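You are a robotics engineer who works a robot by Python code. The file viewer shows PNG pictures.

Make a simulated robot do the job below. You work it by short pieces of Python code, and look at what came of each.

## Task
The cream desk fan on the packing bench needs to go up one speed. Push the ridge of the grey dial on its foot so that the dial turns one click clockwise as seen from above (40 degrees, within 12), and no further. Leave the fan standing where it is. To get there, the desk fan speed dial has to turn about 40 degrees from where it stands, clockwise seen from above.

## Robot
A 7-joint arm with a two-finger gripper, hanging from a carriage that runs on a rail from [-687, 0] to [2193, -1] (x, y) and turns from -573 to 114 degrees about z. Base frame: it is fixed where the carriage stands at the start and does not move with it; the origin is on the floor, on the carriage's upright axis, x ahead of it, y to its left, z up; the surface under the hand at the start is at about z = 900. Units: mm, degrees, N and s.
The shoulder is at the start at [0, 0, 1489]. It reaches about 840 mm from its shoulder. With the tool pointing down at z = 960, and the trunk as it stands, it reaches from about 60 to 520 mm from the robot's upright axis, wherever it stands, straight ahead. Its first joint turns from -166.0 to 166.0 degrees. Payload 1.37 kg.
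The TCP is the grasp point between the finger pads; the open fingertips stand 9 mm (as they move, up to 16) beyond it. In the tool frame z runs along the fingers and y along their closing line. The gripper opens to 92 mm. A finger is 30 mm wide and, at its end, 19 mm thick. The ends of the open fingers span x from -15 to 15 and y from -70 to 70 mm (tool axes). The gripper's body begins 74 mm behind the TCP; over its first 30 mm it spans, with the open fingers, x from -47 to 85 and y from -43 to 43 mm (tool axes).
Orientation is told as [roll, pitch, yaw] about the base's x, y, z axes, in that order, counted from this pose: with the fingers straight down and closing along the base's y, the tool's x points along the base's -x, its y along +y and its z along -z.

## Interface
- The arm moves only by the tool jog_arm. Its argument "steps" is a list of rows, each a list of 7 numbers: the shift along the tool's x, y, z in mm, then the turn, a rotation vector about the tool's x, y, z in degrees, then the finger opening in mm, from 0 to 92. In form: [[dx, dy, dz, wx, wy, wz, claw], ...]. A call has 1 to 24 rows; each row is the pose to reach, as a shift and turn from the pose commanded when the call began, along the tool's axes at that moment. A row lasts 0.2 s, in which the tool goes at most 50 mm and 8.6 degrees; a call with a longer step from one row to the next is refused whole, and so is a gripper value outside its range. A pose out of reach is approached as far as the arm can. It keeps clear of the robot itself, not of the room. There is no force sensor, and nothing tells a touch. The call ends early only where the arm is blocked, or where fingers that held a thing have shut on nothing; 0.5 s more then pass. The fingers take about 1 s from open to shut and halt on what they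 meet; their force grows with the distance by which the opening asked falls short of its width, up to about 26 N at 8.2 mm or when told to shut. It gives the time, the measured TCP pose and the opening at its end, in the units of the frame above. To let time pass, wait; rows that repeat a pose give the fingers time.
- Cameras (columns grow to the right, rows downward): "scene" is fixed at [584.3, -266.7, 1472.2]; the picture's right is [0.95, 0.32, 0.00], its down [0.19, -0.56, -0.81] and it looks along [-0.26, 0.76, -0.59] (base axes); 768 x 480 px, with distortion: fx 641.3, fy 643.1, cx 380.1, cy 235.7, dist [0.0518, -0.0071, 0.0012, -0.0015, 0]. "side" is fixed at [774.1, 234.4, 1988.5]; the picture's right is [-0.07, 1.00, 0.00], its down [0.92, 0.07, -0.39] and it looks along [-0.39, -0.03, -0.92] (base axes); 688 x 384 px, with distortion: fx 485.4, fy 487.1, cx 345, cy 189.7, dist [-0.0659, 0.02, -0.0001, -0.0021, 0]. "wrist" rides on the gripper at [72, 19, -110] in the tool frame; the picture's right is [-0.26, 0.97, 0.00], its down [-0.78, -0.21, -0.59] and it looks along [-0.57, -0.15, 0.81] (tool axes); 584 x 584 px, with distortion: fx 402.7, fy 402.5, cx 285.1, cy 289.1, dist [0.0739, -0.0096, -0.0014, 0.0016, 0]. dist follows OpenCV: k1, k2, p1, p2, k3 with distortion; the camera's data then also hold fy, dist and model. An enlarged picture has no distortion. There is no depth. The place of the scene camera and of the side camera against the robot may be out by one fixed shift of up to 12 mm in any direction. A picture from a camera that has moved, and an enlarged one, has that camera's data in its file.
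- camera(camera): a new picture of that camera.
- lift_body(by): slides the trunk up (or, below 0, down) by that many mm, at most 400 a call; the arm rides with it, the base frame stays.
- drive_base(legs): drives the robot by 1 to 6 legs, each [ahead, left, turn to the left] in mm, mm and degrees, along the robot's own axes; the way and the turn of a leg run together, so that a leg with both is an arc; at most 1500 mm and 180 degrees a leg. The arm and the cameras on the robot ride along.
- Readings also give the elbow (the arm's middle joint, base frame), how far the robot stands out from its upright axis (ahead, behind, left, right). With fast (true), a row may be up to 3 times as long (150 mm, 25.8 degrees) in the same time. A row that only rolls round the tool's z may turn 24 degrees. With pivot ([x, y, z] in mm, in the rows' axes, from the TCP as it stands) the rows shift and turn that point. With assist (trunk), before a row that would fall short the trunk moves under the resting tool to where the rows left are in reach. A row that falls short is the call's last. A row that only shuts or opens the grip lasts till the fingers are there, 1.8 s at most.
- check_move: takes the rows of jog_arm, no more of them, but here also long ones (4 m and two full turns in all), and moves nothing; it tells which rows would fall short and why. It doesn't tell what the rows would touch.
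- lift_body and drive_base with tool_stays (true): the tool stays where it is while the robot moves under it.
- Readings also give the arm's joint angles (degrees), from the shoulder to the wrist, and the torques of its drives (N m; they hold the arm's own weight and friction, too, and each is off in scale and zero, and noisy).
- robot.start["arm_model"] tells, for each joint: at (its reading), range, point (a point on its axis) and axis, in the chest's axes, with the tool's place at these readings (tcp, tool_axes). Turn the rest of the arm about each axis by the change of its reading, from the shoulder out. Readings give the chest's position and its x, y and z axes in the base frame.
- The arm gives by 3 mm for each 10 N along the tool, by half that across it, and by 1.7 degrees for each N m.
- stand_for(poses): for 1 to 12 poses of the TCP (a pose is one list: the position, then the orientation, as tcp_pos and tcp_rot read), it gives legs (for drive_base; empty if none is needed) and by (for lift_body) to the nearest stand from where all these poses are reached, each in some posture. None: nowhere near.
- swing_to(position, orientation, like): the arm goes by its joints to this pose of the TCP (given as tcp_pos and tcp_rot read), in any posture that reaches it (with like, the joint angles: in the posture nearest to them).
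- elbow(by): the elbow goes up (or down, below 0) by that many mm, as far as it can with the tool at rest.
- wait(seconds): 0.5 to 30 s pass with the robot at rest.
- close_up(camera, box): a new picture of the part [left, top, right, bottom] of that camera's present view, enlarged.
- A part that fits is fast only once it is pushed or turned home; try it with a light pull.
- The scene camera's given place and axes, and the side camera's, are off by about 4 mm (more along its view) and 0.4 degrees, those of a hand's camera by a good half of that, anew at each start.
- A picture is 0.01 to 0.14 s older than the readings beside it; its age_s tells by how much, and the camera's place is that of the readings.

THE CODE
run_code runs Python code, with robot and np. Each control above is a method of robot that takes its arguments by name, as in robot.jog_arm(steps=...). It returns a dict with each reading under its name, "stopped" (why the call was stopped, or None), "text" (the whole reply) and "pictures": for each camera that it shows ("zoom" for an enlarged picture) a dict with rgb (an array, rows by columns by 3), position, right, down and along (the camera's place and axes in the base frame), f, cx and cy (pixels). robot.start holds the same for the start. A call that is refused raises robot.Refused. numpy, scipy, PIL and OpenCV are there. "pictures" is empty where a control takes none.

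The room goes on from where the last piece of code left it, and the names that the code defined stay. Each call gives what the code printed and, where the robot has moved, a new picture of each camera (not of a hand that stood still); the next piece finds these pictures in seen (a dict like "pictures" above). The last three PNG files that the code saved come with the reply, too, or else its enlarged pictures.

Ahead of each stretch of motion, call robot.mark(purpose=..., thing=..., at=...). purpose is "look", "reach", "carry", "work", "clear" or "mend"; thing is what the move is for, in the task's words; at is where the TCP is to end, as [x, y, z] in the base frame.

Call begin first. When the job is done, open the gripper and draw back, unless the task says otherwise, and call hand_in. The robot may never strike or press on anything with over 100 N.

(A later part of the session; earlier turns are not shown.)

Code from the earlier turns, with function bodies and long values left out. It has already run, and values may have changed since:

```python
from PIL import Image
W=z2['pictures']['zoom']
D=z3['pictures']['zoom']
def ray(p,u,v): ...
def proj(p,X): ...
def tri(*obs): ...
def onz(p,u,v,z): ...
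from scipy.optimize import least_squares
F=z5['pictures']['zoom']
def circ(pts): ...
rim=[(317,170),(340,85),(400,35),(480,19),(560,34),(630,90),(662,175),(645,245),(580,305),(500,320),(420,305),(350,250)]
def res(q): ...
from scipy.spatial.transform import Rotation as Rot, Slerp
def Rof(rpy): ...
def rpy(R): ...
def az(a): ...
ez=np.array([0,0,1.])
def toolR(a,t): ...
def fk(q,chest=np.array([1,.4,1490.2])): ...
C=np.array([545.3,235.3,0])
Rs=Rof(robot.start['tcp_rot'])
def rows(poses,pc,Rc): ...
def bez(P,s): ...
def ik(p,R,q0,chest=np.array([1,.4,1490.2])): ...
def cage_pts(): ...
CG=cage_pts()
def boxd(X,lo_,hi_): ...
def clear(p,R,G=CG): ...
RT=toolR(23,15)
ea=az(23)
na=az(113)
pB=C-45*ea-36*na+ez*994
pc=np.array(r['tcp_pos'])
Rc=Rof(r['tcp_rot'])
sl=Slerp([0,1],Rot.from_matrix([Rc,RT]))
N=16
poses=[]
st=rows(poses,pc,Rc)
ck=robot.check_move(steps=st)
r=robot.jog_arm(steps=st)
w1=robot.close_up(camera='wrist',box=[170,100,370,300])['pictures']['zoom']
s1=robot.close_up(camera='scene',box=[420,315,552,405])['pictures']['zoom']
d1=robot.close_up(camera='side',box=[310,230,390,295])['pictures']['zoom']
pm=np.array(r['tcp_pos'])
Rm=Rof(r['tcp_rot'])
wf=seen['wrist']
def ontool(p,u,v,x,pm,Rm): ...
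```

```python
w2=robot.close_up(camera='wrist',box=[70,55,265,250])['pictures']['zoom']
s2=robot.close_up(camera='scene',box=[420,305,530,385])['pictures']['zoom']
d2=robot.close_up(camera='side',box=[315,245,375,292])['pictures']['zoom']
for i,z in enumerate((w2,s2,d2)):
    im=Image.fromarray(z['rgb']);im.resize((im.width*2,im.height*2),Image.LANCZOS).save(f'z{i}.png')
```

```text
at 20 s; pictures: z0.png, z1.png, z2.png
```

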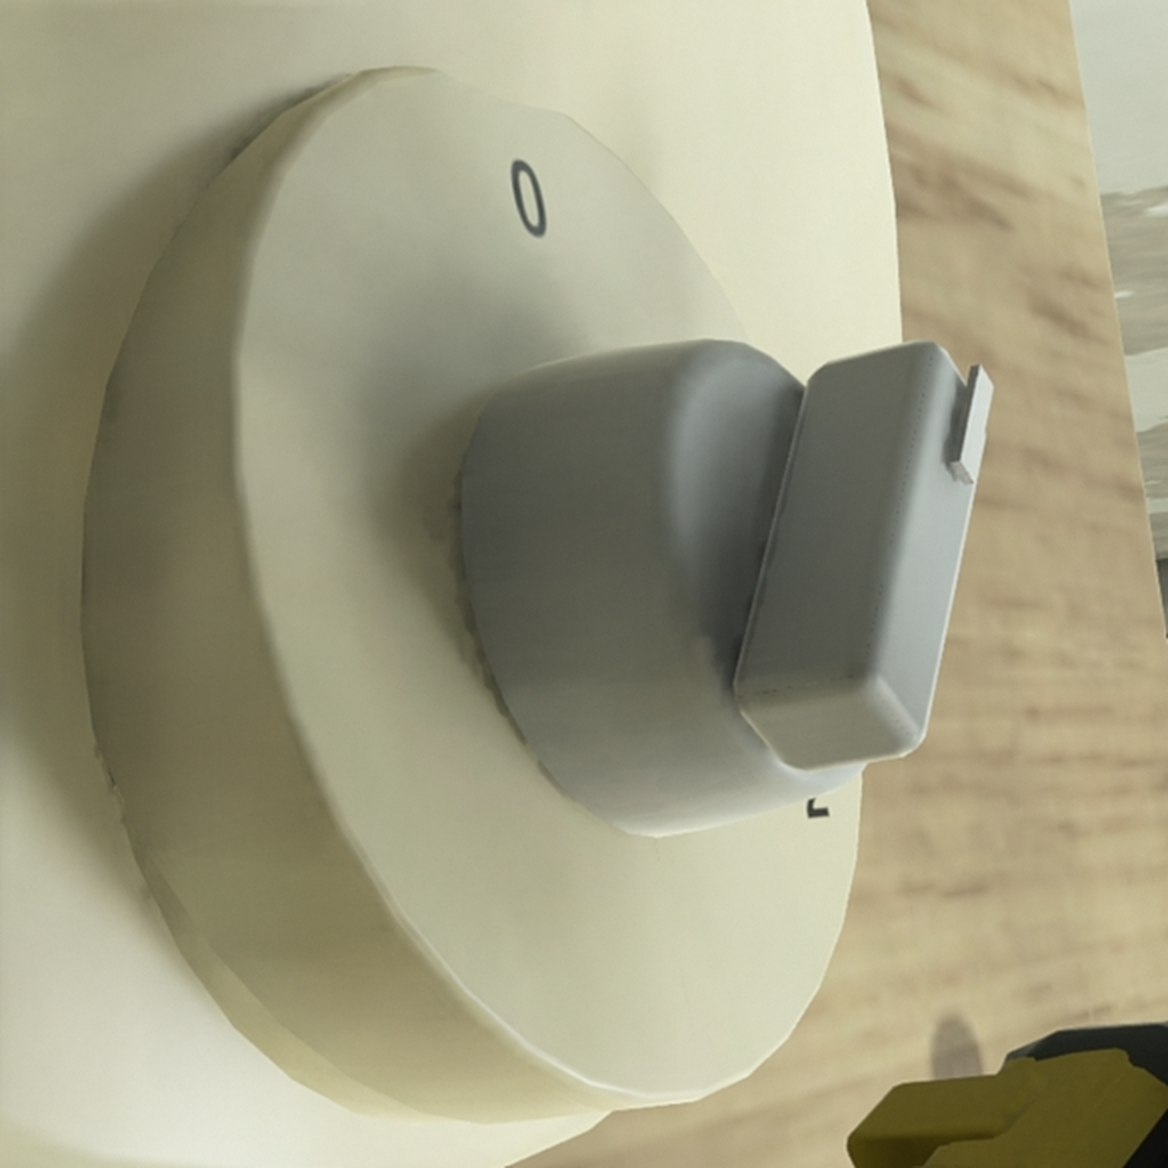

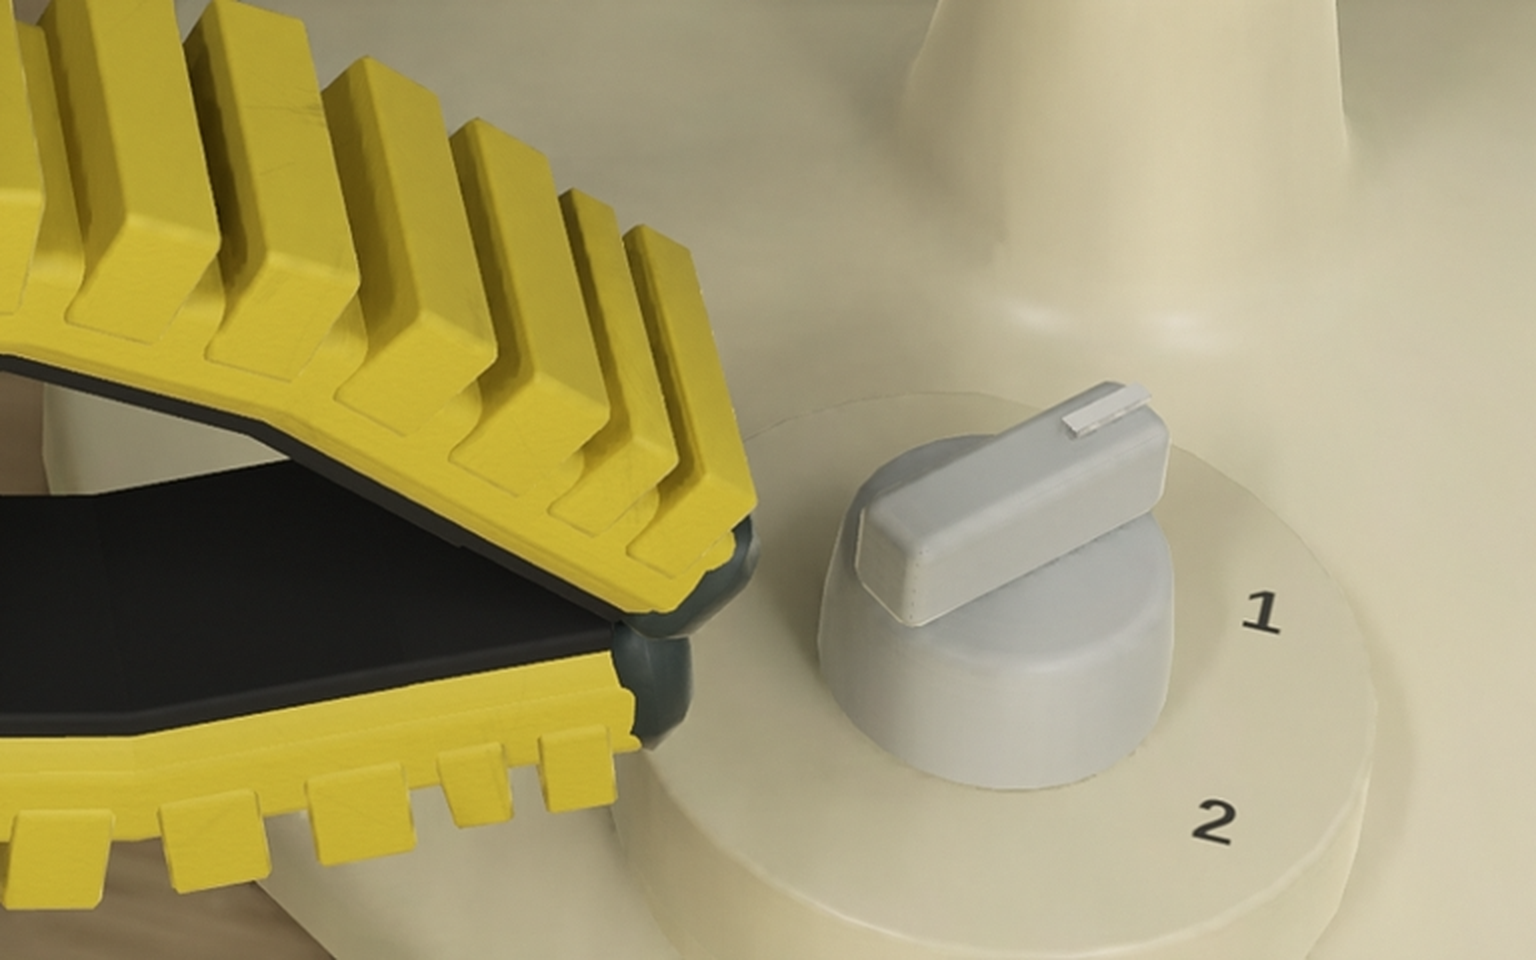

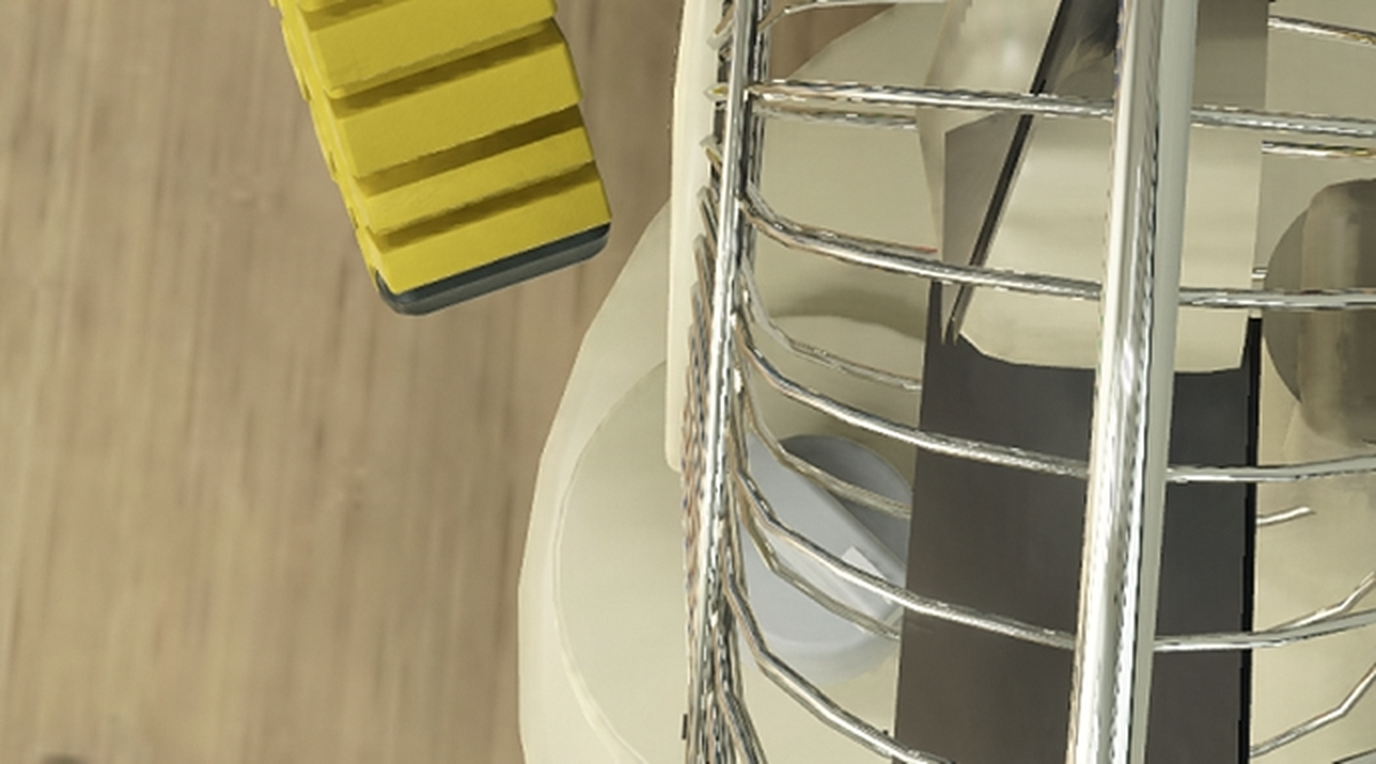

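```python
def adj(p,sh,rv,Rt=None):
    q=dict(p)
    if Rt is not None: sh=Rt@sh;rv=Rt@rv
    Rr=Rot.from_rotvec(np.radians(rv)).as_matrix()
    q['position']=np.array(p['position'])+sh
    for k in('right','down','along'):q[k]=Rr@np.array(p[k])
    return q
def miss(p,uv,X):
    o,d=ray(p,*uv);v=X-o;v=v-d*(v@d);return [v@p['right'],v@p['down']]
h=lambda u,v:(u/2-.25,v/2-.25)
fobs=[(0,1,1,'w1',(462,321)),(0,1,1,'s2',h(690,250)),(0,1,1,'d2',h(610,220)),(0,-1,1,'s2',h(756,503)),(0,-1,1,'d2',h(394,294)),(0,1,-1,'w1',(150,398)),(0,-1,-1,'s2',h(615,802)),
(1,1,1,'s2',h(643,225)),(1,-1,1,'s2',h(706,476)),(1,1,-1,'w1',(124,424)),(1,-1,-1,'s2',h(550,812)),(1,1,1,'w1',(486,338)),
(2,1,1,'s2',h(612,208)),(2,-1,1,'s2',h(677,465)),(2,1,-1,'w1',(104,444)),(2,-1,-1,'s2',h(512,820)),(2,1,1,'w1',(503,346)),
(3,1,1,'s2',h(546,155)),(3,-1,1,'s2',h(609,413)),(3,1,1,'w1',(553,364)),(3,1,-1,'w1',(57,483)),(3,-1,-1,'s2',h(416,850))]
def cams(q):
    return dict(s2=adj(s2,q[0:3],q[3:6]),d2=adj(d2,q[6:9],q[9:12]),w1=adj(w1,q[12:15],q[15:18],Rm),w2=adj(w2,q[12:15],q[15:18],Rm),W=adj(W,q[12:15],q[15:18],Rs))
def res(q):
    c=cams(q);o=list(q[0:3]/8)+list(q[3:6]/.4)+list(q[6:9]/8)+list(q[9:12]/.4)+list(q[12:15]/1.7)+list(q[15:18]/.25)
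    f=q[18:26].reshape(4,2);hw=q[26];yo=q[27];o+=[(hw-14.7)/.4,yo/.7]
    for i,sx,sy,cn,uv in fobs:o+=list(np.array(miss(c[cn],uv,pm+Rm@np.array([sx*hw,sy*f[i,0]+yo,f[i,1]])))/.4)
    cx,cy,zb,th,zm,ri,ro,rl,rk,rb,L,Wd,zt=q[28:41];Cc=np.array([cx,cy,0])
    mi=Cc+ri*az(th)+zm*ez;mo=Cc+ro*az(th)+zm*ez
    tl=Cc-L*az(th)+Wd*az(th+90)+zt*ez;tr=tl-2*Wd*az(th+90)
    lab=lambda a:Cc+rl*az(a+q[41])+zb*ez
    for cn,uv,X,s in [('w2',h(962,470),mi,.3),('s2',h(1069,423),mi,.3),('d2',h(847,553),mi,.5),('W',(317,401),mi,1.5),('w2',h(985,377),mo,.3),('s2',h(1145,389),mo,.3),('W',(354,410),mo,1.5),
        ('w2',h(529,198),lab(90),.4),('W',(401,272),lab(90),1.5),('s2',h(1262,612),lab(30),.6),('s2',h(1215,821),lab(-30),.6),('w2',h(872,686),tl,.4),('s2',h(868,512),tl,.4),('w2',h(917,742),tr,.4),('s2',h(912,548),tr,.4)]:
        o+=list(np.array(miss(c[cn],uv,X))/s)
    def oz(p,uv,z):
        a,d=ray(p,*uv);return a+d*(z-a[2])/d[2]
    for cn,Ls,rr,z in [('w2',[(463,470),(468,580),(500,690),(560,790)],rk,zb),('s2',[(822,670),(880,745),(1010,790),(1100,774),(1160,705)],rk,zb),
        ('w2',[(300,130),(240,350),(255,590),(320,790),(420,960),(600,1088),(745,1075)],rb,zb-.4),('s2',[(680,810),(850,920),(1040,952),(1220,915),(1345,810),(940,392),(1250,490)],rb,zb-.4)]:
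        for uv in Ls:o.append((np.linalg.norm((oz(c[cn],h(*uv),z)-Cc)[:2])-rr)/.6)
    return np.array(o)
q0=np.r_[np.zeros(18),18.2,8.3,20.6,3.5,22.4,0,26.7,-6,15,0,553,235,936,50,962,6,14,26,15.6,33.5,14.5,3.5,960,0]
fit=least_squares(res,q0);Q=fit.x;sdv=np.sqrt(np.diag(np.linalg.inv(fit.jac.T@fit.jac)))
np.set_printoptions(suppress=True,linewidth=150)
print(Q[:18].round(2));print(Q[18:28].round(1));print(Q[28:].round(1));print(sdv[28:].round(1));print(fit.fun.round(1))
cc=cams(Q)
print('bot L',tri((cc['w2'],*h(738,692)),(cc['s2'],*h(860,578))),'bot R',tri((cc['w2'],*h(790,766)),(cc['s2'],*h(912,624))))
for nm,uv in dict(pad=(305,403),seam=(305,380),capmid=(265,369),capout=(222,373),capout2=(200,386),rib1f=(150,398),rib1b=(124,424),rib2f=(104,444),rib2b=(87,470),rib3f=(57,483),rib3b=(14,530)).items():print('w',nm,*ontool(cc['w1'],*uv,15,pm,Rm))
wa=adj(wf,Q[12:15],Q[15:18],Rm)
for uv in [(150,310),(116,352),(88,398),(52,455),(35,495)]:print(*ontool(wa,*uv,15,pm,Rm))
```

```text
[10.99 -1.35  1.19 -0.71  0.46 -0.11  4.26 -1.47  1.65 -0.02 -0.14  0.06 -1.12  0.05  1.12 -0.02  0.25  0.17]
[18.1  9.3 20.3  4.2 21.8  1.1 26.2 -6.  14.7 -0.2]
[552.5 232.6 936.   50.4 963.1   6.   14.7  26.6  15.7  34.5  14.5   2.8 961.5   0.4]
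[1.3 0.7 0.9 0.7 0.8 0.4 0.4 0.4 0.3 0.3 0.4 0.3 0.8 1. ]
[ 1.4 -0.2  0.1 -1.8  1.2 -0.3  0.5 -0.2  0.2 -0.  -0.4  0.1 -0.7  0.   0.7 -0.1  1.   0.7 -0.  -0.3 -0.6 -0.1 -0.4 -0.3  0.3 -0.   0.3  0.1 -0.5
  0.1 -0.5  0.2  0.2 -0.  -0.6 -0.5  0.4  0.3 -0.1  0.4  0.2  0.2 -0.4 -0.5 -0.2 -0.5  0.2 -0.9  0.8 -0.3 -0.3  0.2 -0.4 -0.1  0.4  0.6  0.8 -0.1
  0.3  0.8  0.   1.1 -0.1 -0.6  0.6 -0.3  0.1  0.9  0.2 -0.1 -0.3 -0.3 -0.1 -0.7 -0.5 -0.  -0.4  0.  -0.1  0.4 -0.3 -0.   0.2  0.1  0.4  0.4 -0.1
 -0.   0.3 -0.7 -0.4  0.2 -0.4  0.1  0.2 -0.4 -0.2  0.5 -0.3 -0.7  0.   0.6  0.2  0.3 -0.8  0.1  0.6  1.2 -0.1 -0.2  0.6 -0.1 -0.8 -0.7  0.  -0.5
  0.3]
bot L (array([540.9, 224.3, 951.7]), [0.2, 0.2]) bot R (array([546.3, 219.8, 951.7]), [0.2, 0.2])
w pad [15.   0.6 -1.4] [511.7 198.6 993.2]
w seam [15.   0.5  3.7] [516.3 200.5 991.7]
w capmid [15.  -4.3  8.7] [519.6 202.  985.8]
w capout [15.  -9.5 10.4] [519.9 202.1 980.4]
w capout2 [ 15.  -11.9   8.6] [517.6 201.1 978.5]
w rib1f [ 15.  -17.9   8.7] [516.3 200.6 972.6]
w rib1b [ 15.  -20.3   3.9] [511.5 198.5 971.5]
w rib2f [ 15.  -22.1   0.4] [508.  197.  970.7]
w rib2b [ 15.  -23.2  -4.4] [503.4 195.  970.9]
w rib3f [ 15.  -26.4  -5.6] [501.6 194.2 968.2]
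w rib3b [ 15.  -29.5 -13. ] [494.3 191.  967.1]
[ 15.  -33.9 -24.6] [483.  186.1 965.8]
[ 15.  -38.4 -39.2] [468.9 180.1 965.2]
[ 15.  -39.8 -52.6] [456.8 174.8 967.3]
[ 15.  -41.4 -65.3] [445.1 169.8 969.1]
[ 15.  -40.6 -72.7] [438.7 167.  971.8]
at 20 s; pictures: none, as the robot has not moved
```

```python
Fa=adj(F,Q[0:3],Q[3:6]);Da=adj(D,Q[6:9],Q[9:12])
def rr(q):
    o=[]
    for p,L in((Fa,rim),):
        for uv in L:
            a,d=ray(p,*uv);X=a+d*(q[1]-a[1])/d[1];o.append(np.hypot(X[0]-q[0],X[2]-q[2])-q[3])
    o.append(onz(Da,279,358,1230)[1]-q[1]);o.append(onz(Da,299,15,1130)[1]-q[1]);return o
cg=least_squares(rr,[545,260,1170,135]).x;print(cg)
CG2=CG+(cg[:3]-[543,264,1168])
C=np.array([Q[28],Q[29],0]);tipT=np.array([14.7,-18.3,9.3])
RT=toolR(23,18)
def tcp_for(al,no,z=974.8):
    p=C+al*ea+no*na-RT@tipT;p[2]=z;return p
pC=tcp_for(-6.5,-14.5);pE=tcp_for(-10.5,-1.9)
print(pC,pE,clear(pC,RT,CG2),clear(pE,RT,CG2))
if min(clear(pE,RT,CG2))>10:
    sl=Slerp([0,1],Rot.from_matrix([Rm,RT]))
    poses=[(pm+(pC-pm)*s,sl(s).as_matrix(),0) for s in (.12,.35,.6,.8,.94,1)]
    robot.mark(purpose='reach',thing='ridge of the grey dial',at=pC.tolist())
    r=robot.jog_arm(steps=rows(poses,pm,Rm));print(r['text'])
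    w3=robot.close_up(camera='wrist',box=[150,120,310,280])['pictures']['zoom']
    s3=robot.close_up(camera='scene',box=[440,310,550,390])['pictures']['zoom']
    d3=robot.close_up(camera='side',box=[315,245,375,292])['pictures']['zoom']
    for i,z in enumerate((w3,s3,d3)):
        im=Image.fromarray(z['rgb']);im.resize((im.width*2,im.height*2),Image.LANCZOS).save(f'z{i}.png')
```

```text
[ 552.97703923  261.63532315 1161.66621027  133.85854896]
[554.97103478 201.95116747 974.8       ] [546.36580314 211.98660411 974.8       ] [43, 13, 19] [38, 15, 21]
time: 21.6
tcp_pos: [554.9, 201.4, 975.3]
tcp_rot: [72.0, -0.1, -67.1]
gripper_width: 0.0
joint angles: [-27.2, -15.4, 54.0, 51.3, -13.1, -18.2, 103.8]
joint torques: [-0.47, 10.99, 11.5, 8.18, -1.2, 1.22, 0.17]
elbow: [75.5, 39.8, 1066.1]
joints allow a turn about the tool's z of: [70.0, -360.0]
trunk travel left (down, up): [-358.0, 302.0]
robot x, y, heading: [0.1, -3.9, 0.0]
stands out: [577.0, 120.0, 249.0, 107.0]
chest position: [0.2, 0.2, 1316.3]
chest axes: [[1.0, 0.0, 0.0001], [0.0, 1.0, 0.0001], [-0.0001, -0.0001, 1.0]]
at 22 s; pictures: scene, wrist, side, z0.png, z1.png, z2.png
```

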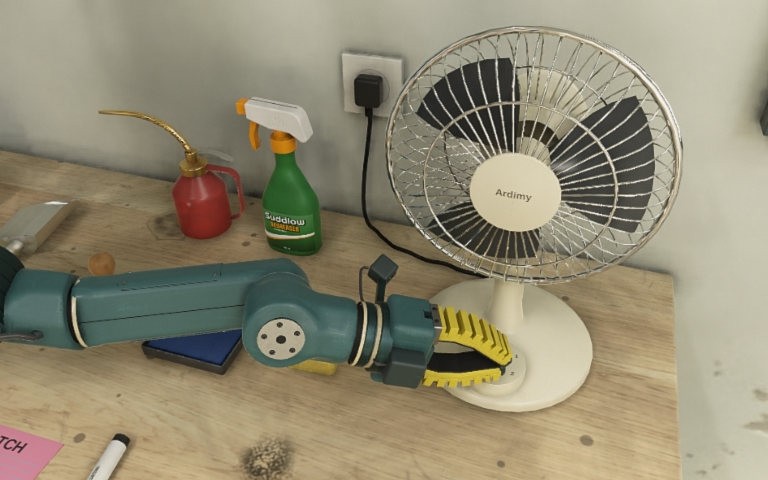

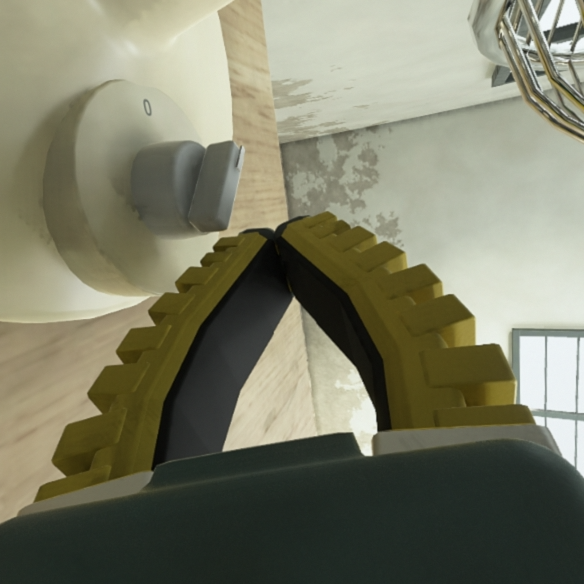

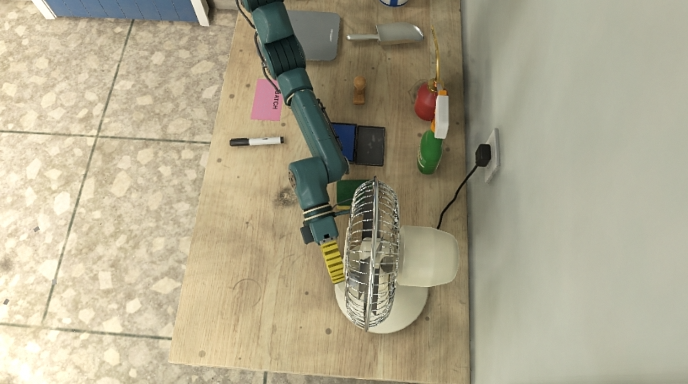

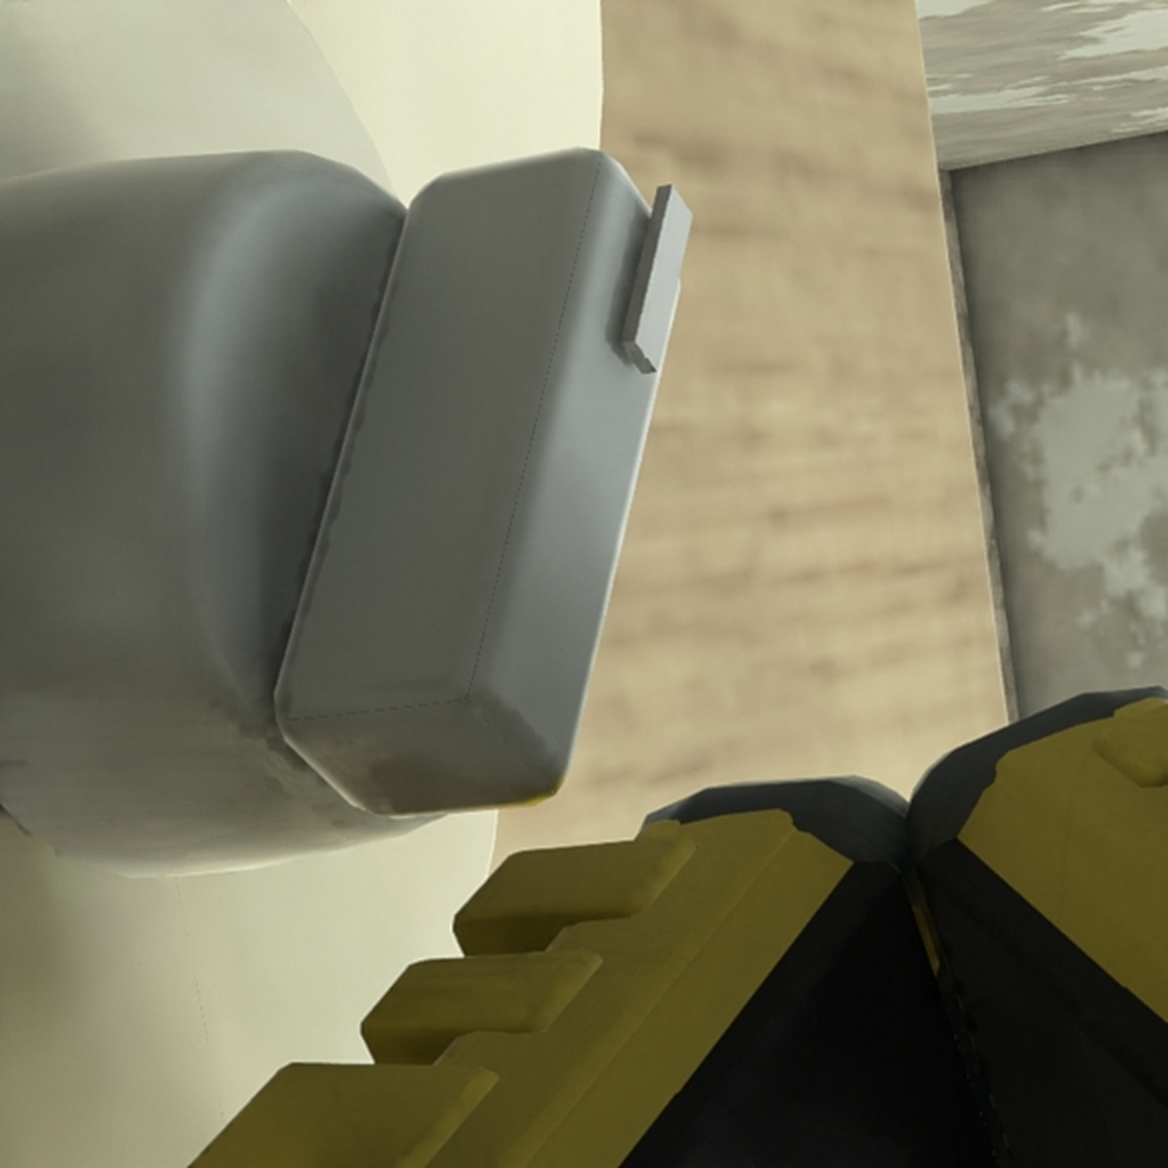

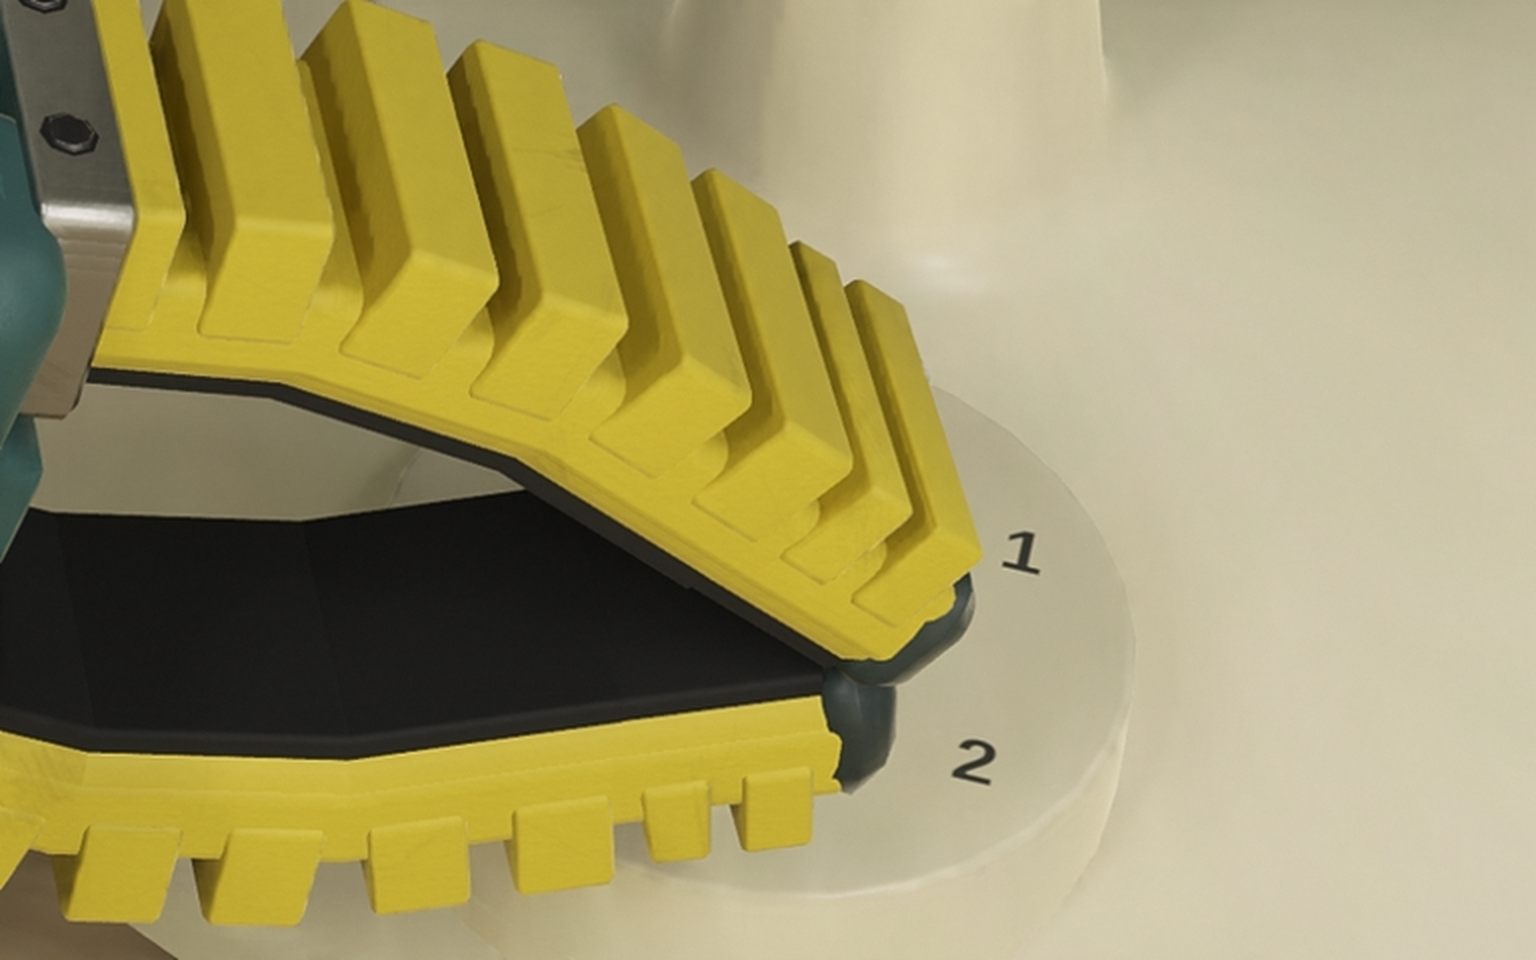

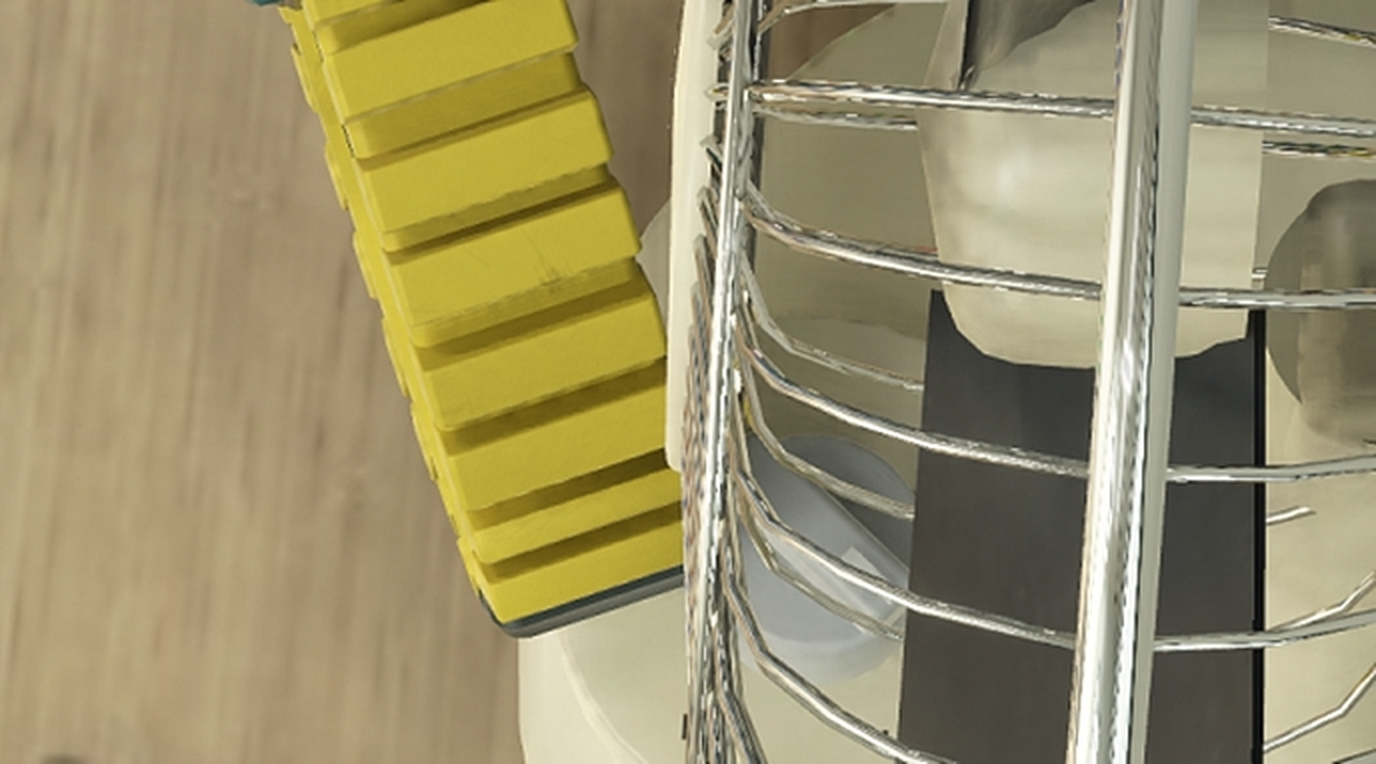

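```python
pm2=np.array(r['tcp_pos']);Rm2=Rof(r['tcp_rot'])
w3a=adj(w3,Q[12:15],Q[15:18],Rm2);s3a=adj(s3,Q[0:3],Q[3:6]);d3a=adj(d3,Q[6:9],Q[9:12])
def model(th):
    cx,cy,zb,_,zm,ri,ro,rl,rk,rb,L,Wd,zt=Q[28:41];Cc=np.array([cx,cy,0])
    tl=Cc-L*az(th)+Wd*az(th+90)+zt*ez
    return np.array([Cc+ri*az(th)+zm*ez,Cc+ro*az(th)+zm*ez,tl,tl-2*Wd*az(th+90)])
M=model(Q[31]);print(M.round(1));print((proj(w3a,M)*2).round())
for X,uv in zip(M,[(646,358),(682,200),(487,708),(553,778)]):print(np.round(miss(w3a,h(*uv),X),2))
print(tri((w3a,*h(646,358)),(cc['w2'],*h(962,470))),tri((w3a,*h(646,358)),(cc['s2'],*h(1069,423))))
for cam,uv,x in [(s3a,(981,555),(-14.7,17.9,9.3)),(s3a,(812,843),(-14.7,-18.3,9.3)),(d3a,(505,622),(-14.7,17.9,9.3)),(w3a,(512,855),(14.7,-18.3,9.3))]:print(np.round(miss(cam,h(*uv),pm2+Rm2@np.array(x)),2))
for x in [(14.7,-18.3,9.3),(14.7,-20.5,4.2),(14.7,-22,1.1),(14.7,-26.4,-6)]:
    X=pm2+Rm2@np.array(x)-C;print(round(X@ea,1),round(X@na,1),X[2].round(1))
```

```text
[[556.3 237.3 963.1]
 [561.9 243.9 963.1]
 [541.1 223.3 961.5]
 [545.4 219.6 961.5]]
[[639. 365.]
 [675. 210.]
 [478. 730.]
 [547. 803.]]
[-0.28  0.3 ]
[-0.3   0.44]
[-0.35  0.89]
[-0.22  1.07]
(array([560.9, 237.9, 960.8]), [0.2, 0.2]) (array([556.3, 237.4, 963.4]), [0.1, 0.1])
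[-0.31  0.08]
[-0.64 -0.14]
[-0.73 -0.27]
[0.03 0.72]
-6.8 -15.0 955.0
-12.3 -15.0 954.5
-15.7 -15.0 954.0
-23.8 -15.0 952.0
at 22 s; pictures: none, as the robot has not moved
```

```python
path=[(-6.8,-13.2),(-6.8,-11),(-7.3,-9.3),(-8,-7.7),(-8.7,-6.2),(-9.3,-4.8),(-9.8,-3.6),(-10,-2.7)]
poses=[(tcp_for(a,b,974.5),Rm2,0) for a,b in path]
robot.mark(purpose='work',thing='ridge of the grey dial',at=poses[-1][0].tolist())
r=robot.jog_arm(steps=rows(poses,pm2,Rm2));print(r['text'],poses[-1][0])
w4=robot.close_up(camera='wrist',box=[150,140,310,300])['pictures']['zoom']
s4=robot.close_up(camera='scene',box=[440,310,550,390])['pictures']['zoom']
d4=robot.close_up(camera='side',box=[315,245,375,292])['pictures']['zoom']
for i,z in enumerate((w4,s4,d4)):
    im=Image.fromarray(z['rgb']);im.resize((im.width*2,im.height*2),Image.LANCZOS).save(f'z{i}.png')
```

```text
time: 23.9
tcp_pos: [546.5, 210.9, 975.3]
tcp_rot: [72.0, -0.1, -67.1]
gripper_width: 0.0
joint angles: [-28.9, -15.5, 52.1, 52.8, -18.6, -18.3, 109.5]
joint torques: [-1.26, 11.38, 10.93, 8.03, -1.17, 1.3, 0.23]
elbow: [67.9, 37.4, 1064.7]
joints allow a turn about the tool's z of: [60.0, -360.0]
trunk travel left (down, up): [-358.0, 302.0]
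robot x, y, heading: [0.1, -3.9, 0.0]
stands out: [569.0, 120.0, 259.0, 107.0]
chest position: [0.1, 0.0, 1316.3]
chest axes: [[1.0, 0.0, 0.0], [0.0, 1.0, -0.0002], [0.0, 0.0002, 1.0]] [547.13864047 211.44556579 974.5       ]
at 24 s; pictures: scene, wrist, side, z0.png, z1.png, z2.png
```

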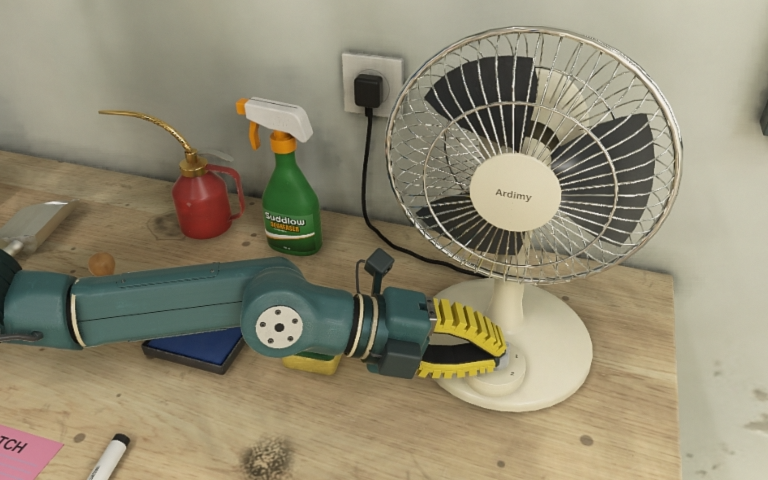

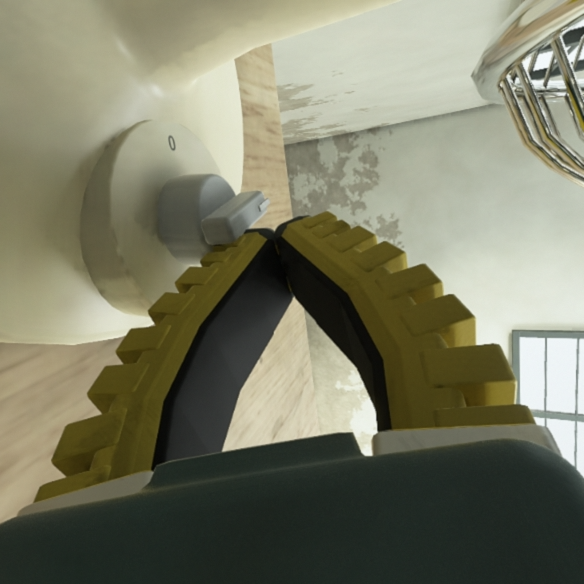

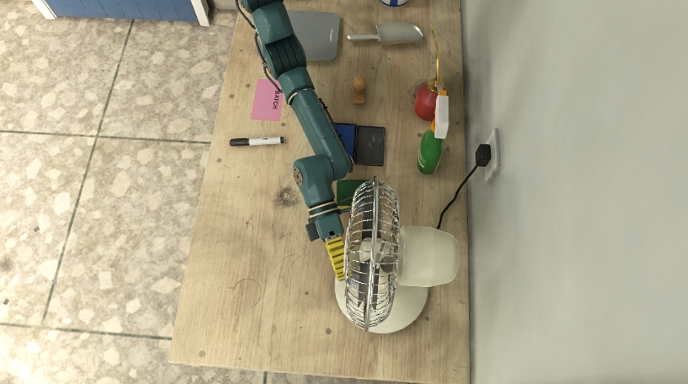

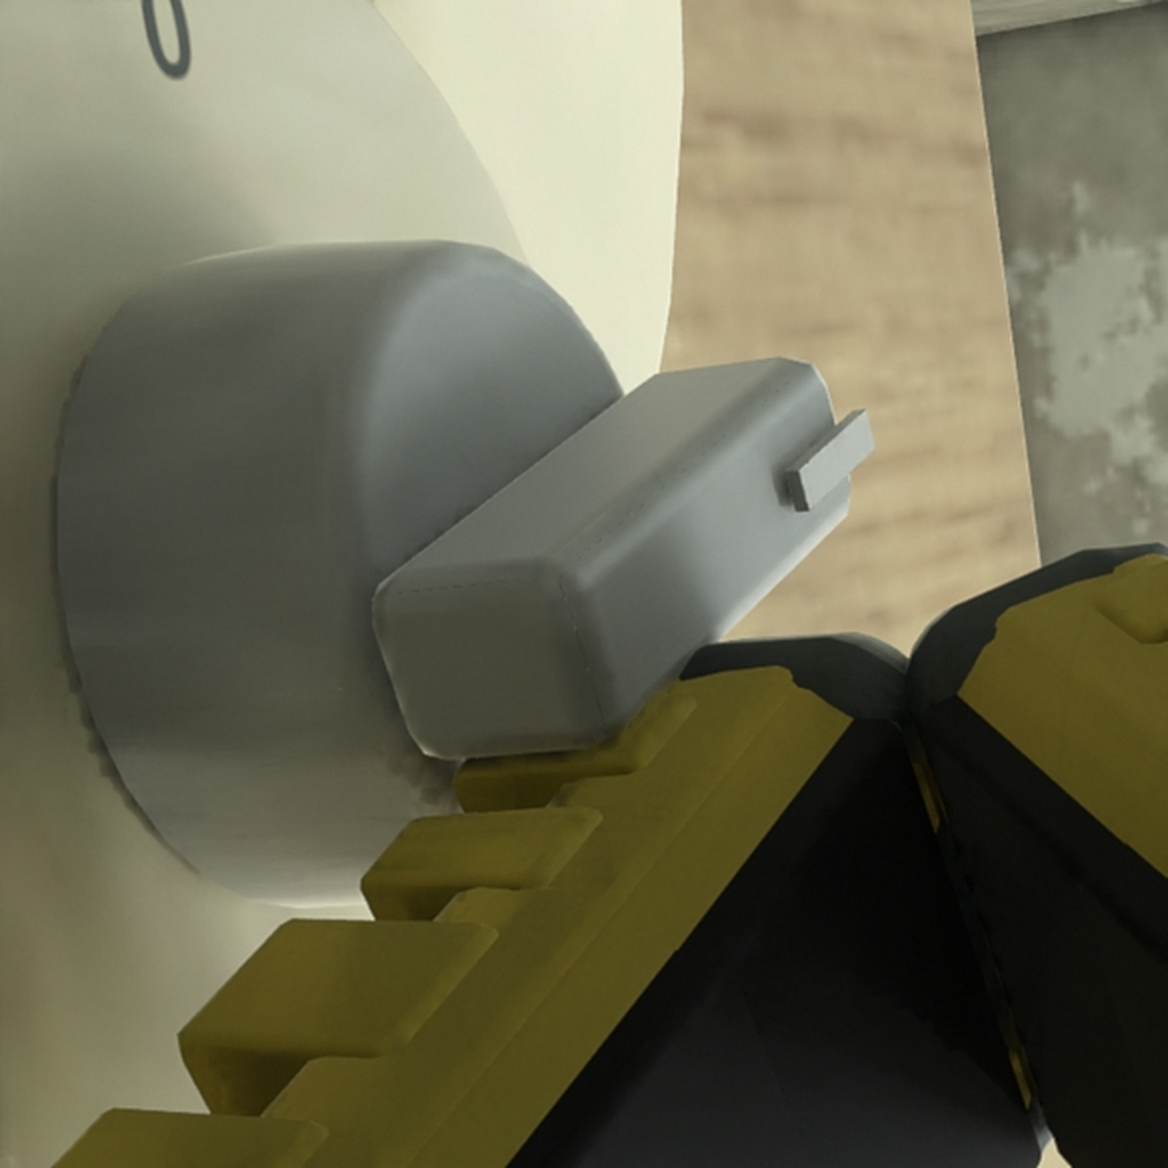

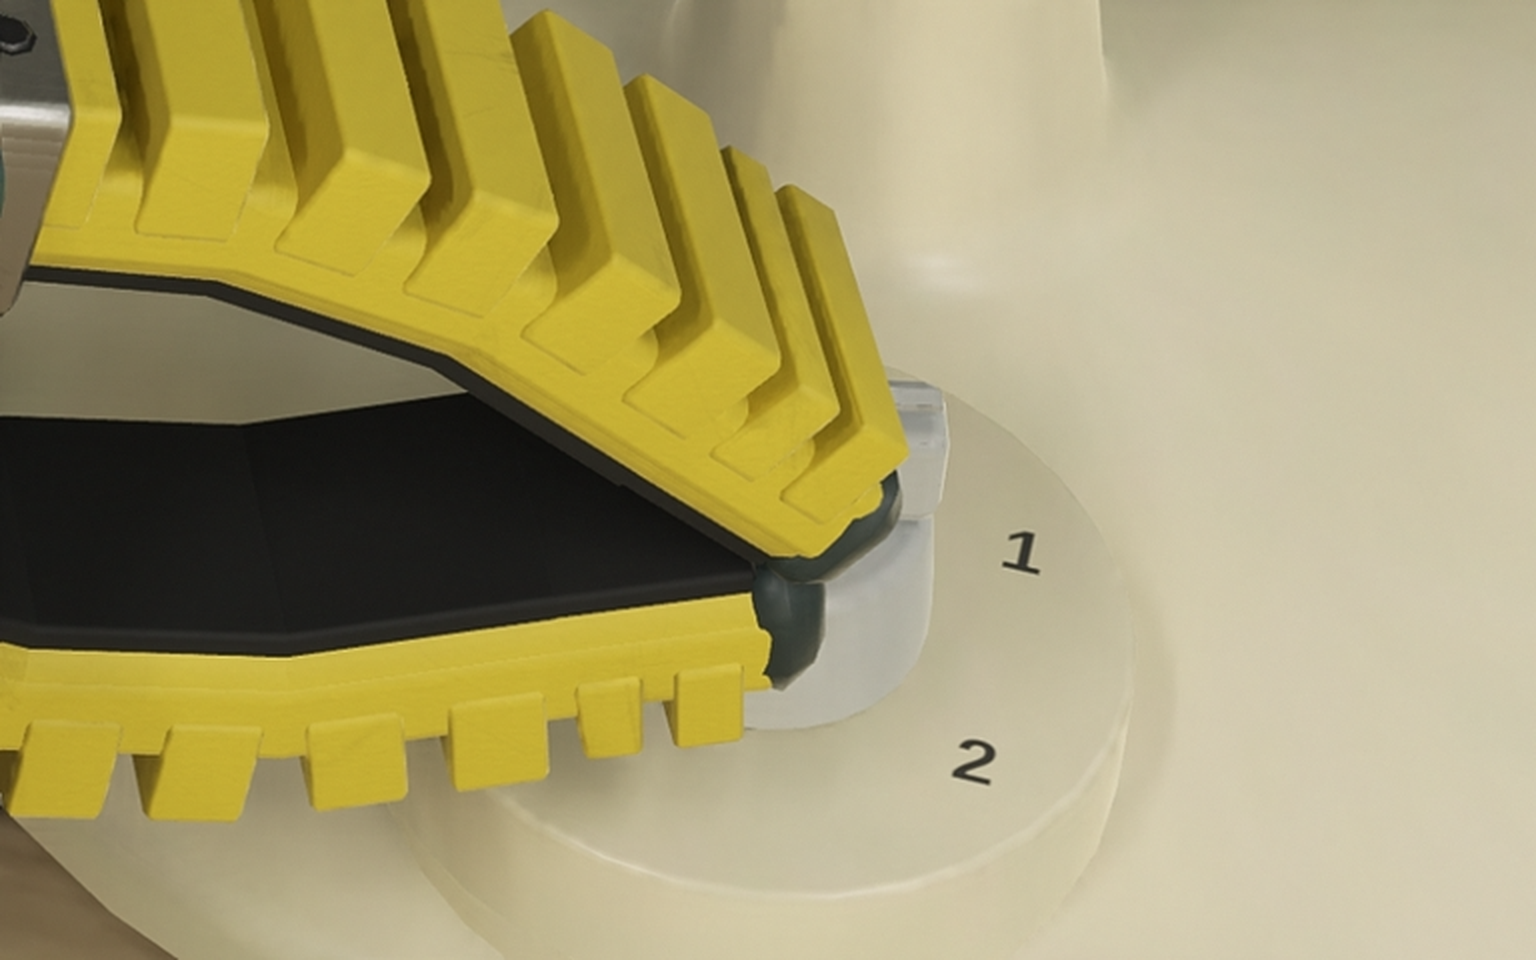

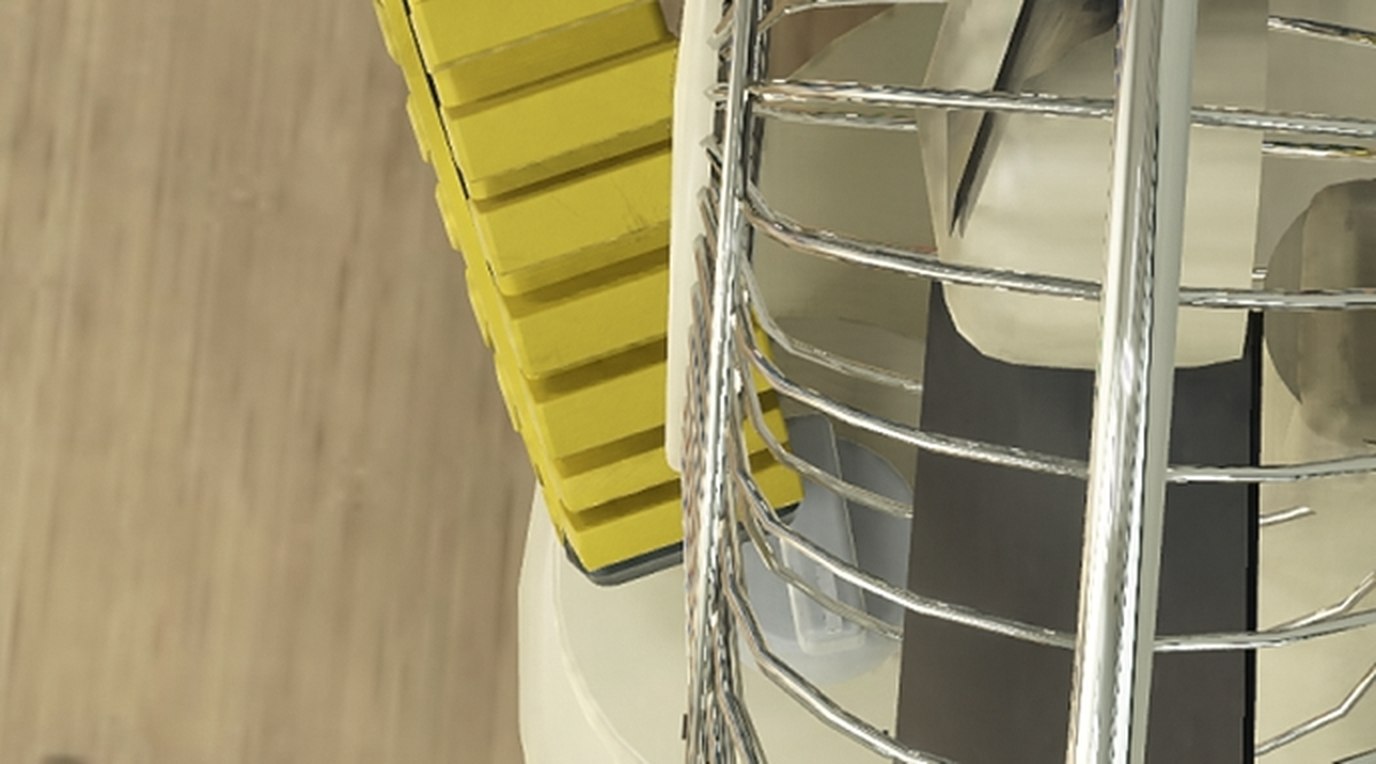

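```python
pm3=np.array(r['tcp_pos']);Rm3=Rof(r['tcp_rot'])
w4a=adj(w4,Q[12:15],Q[15:18],Rm3);s4a=adj(s4,Q[0:3],Q[3:6]);d4a=adj(d4,Q[6:9],Q[9:12])
def fitang(cam,uvs):
    f=lambda q:np.concatenate([np.array(miss(cam,h(*uv),X))-q[1:] for X,uv in zip(model(q[0]),uvs)])
    s=least_squares(f,[30,0,0]);return s.x.round(1),s.fun.round(1)
print(fitang(w3a,[(646,358),(682,200),(487,708),(553,778)]))
print(fitang(w4a,[(803,489),(869,427),(572,583),(612,718)]))
v=onz(s4a,*h(939,397),963.1)-C;print(np.degrees(np.arctan2(v[1],v[0])),np.hypot(*v[:2]))
v=onz(d4a,*h(866,635),961)-onz(d4a,*h(831,425),961);print(np.degrees(np.arctan2(v[1],v[0])))
```

```text
(array([49.1, -0.3,  0.7]), array([ 0.1, -0.3,  0.2, -0. , -0.2,  0. , -0.1,  0.3]))
(array([14.2, -0.4,  0.4]), array([ 0.2, -0.2,  0.2,  0. , -0.1,  0.3, -0.3, -0.1]))
16.082350548450997 14.381624393148464
13.147242375269512
at 24 s; pictures: none, as the robot has not moved
```

```python
pF=pm3+1.1*az(102)
robot.mark(purpose='work',thing='ridge of the grey dial',at=pF.tolist())
r=robot.jog_arm(steps=rows([(pF,Rm3,0)],pm3,Rm3));print(r['text'],pF)
w5=robot.close_up(camera='wrist',box=[150,140,310,300])['pictures']['zoom']
s5=robot.close_up(camera='scene',box=[440,310,550,390])['pictures']['zoom']
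for i,z in enumerate((w5,s5)):
    im=Image.fromarray(z['rgb']);im.resize((im.width*2,im.height*2),Image.LANCZOS).save(f'y{i}.png')
```

```text
time: 24.9
tcp_pos: [545.8, 212.6, 973.9]
tcp_rot: [72.0, -0.1, -67.1]
gripper_width: 0.0
joint angles: [-29.0, -15.4, 51.9, 52.8, -18.9, -18.3, 109.9]
joint torques: [-1.35, 11.09, 10.89, 8.15, -1.17, 1.19, 0.2]
elbow: [68.7, 39.6, 1062.1]
joints allow a turn about the tool's z of: [60.0, -360.0]
trunk travel left (down, up): [-358.0, 302.0]
robot x, y, heading: [0.1, -3.9, 0.0]
stands out: [569.0, 119.0, 260.0, 107.0]
chest position: [0.1, 0.0, 1316.3]
chest axes: [[1.0, 0.0, 0.0], [0.0, 1.0, -0.0002], [0.0, 0.0002, 1.0]] [546.27129714 211.97596236 975.3       ]
at 25 s; pictures: scene, wrist, side, y0.png, y1.png
```

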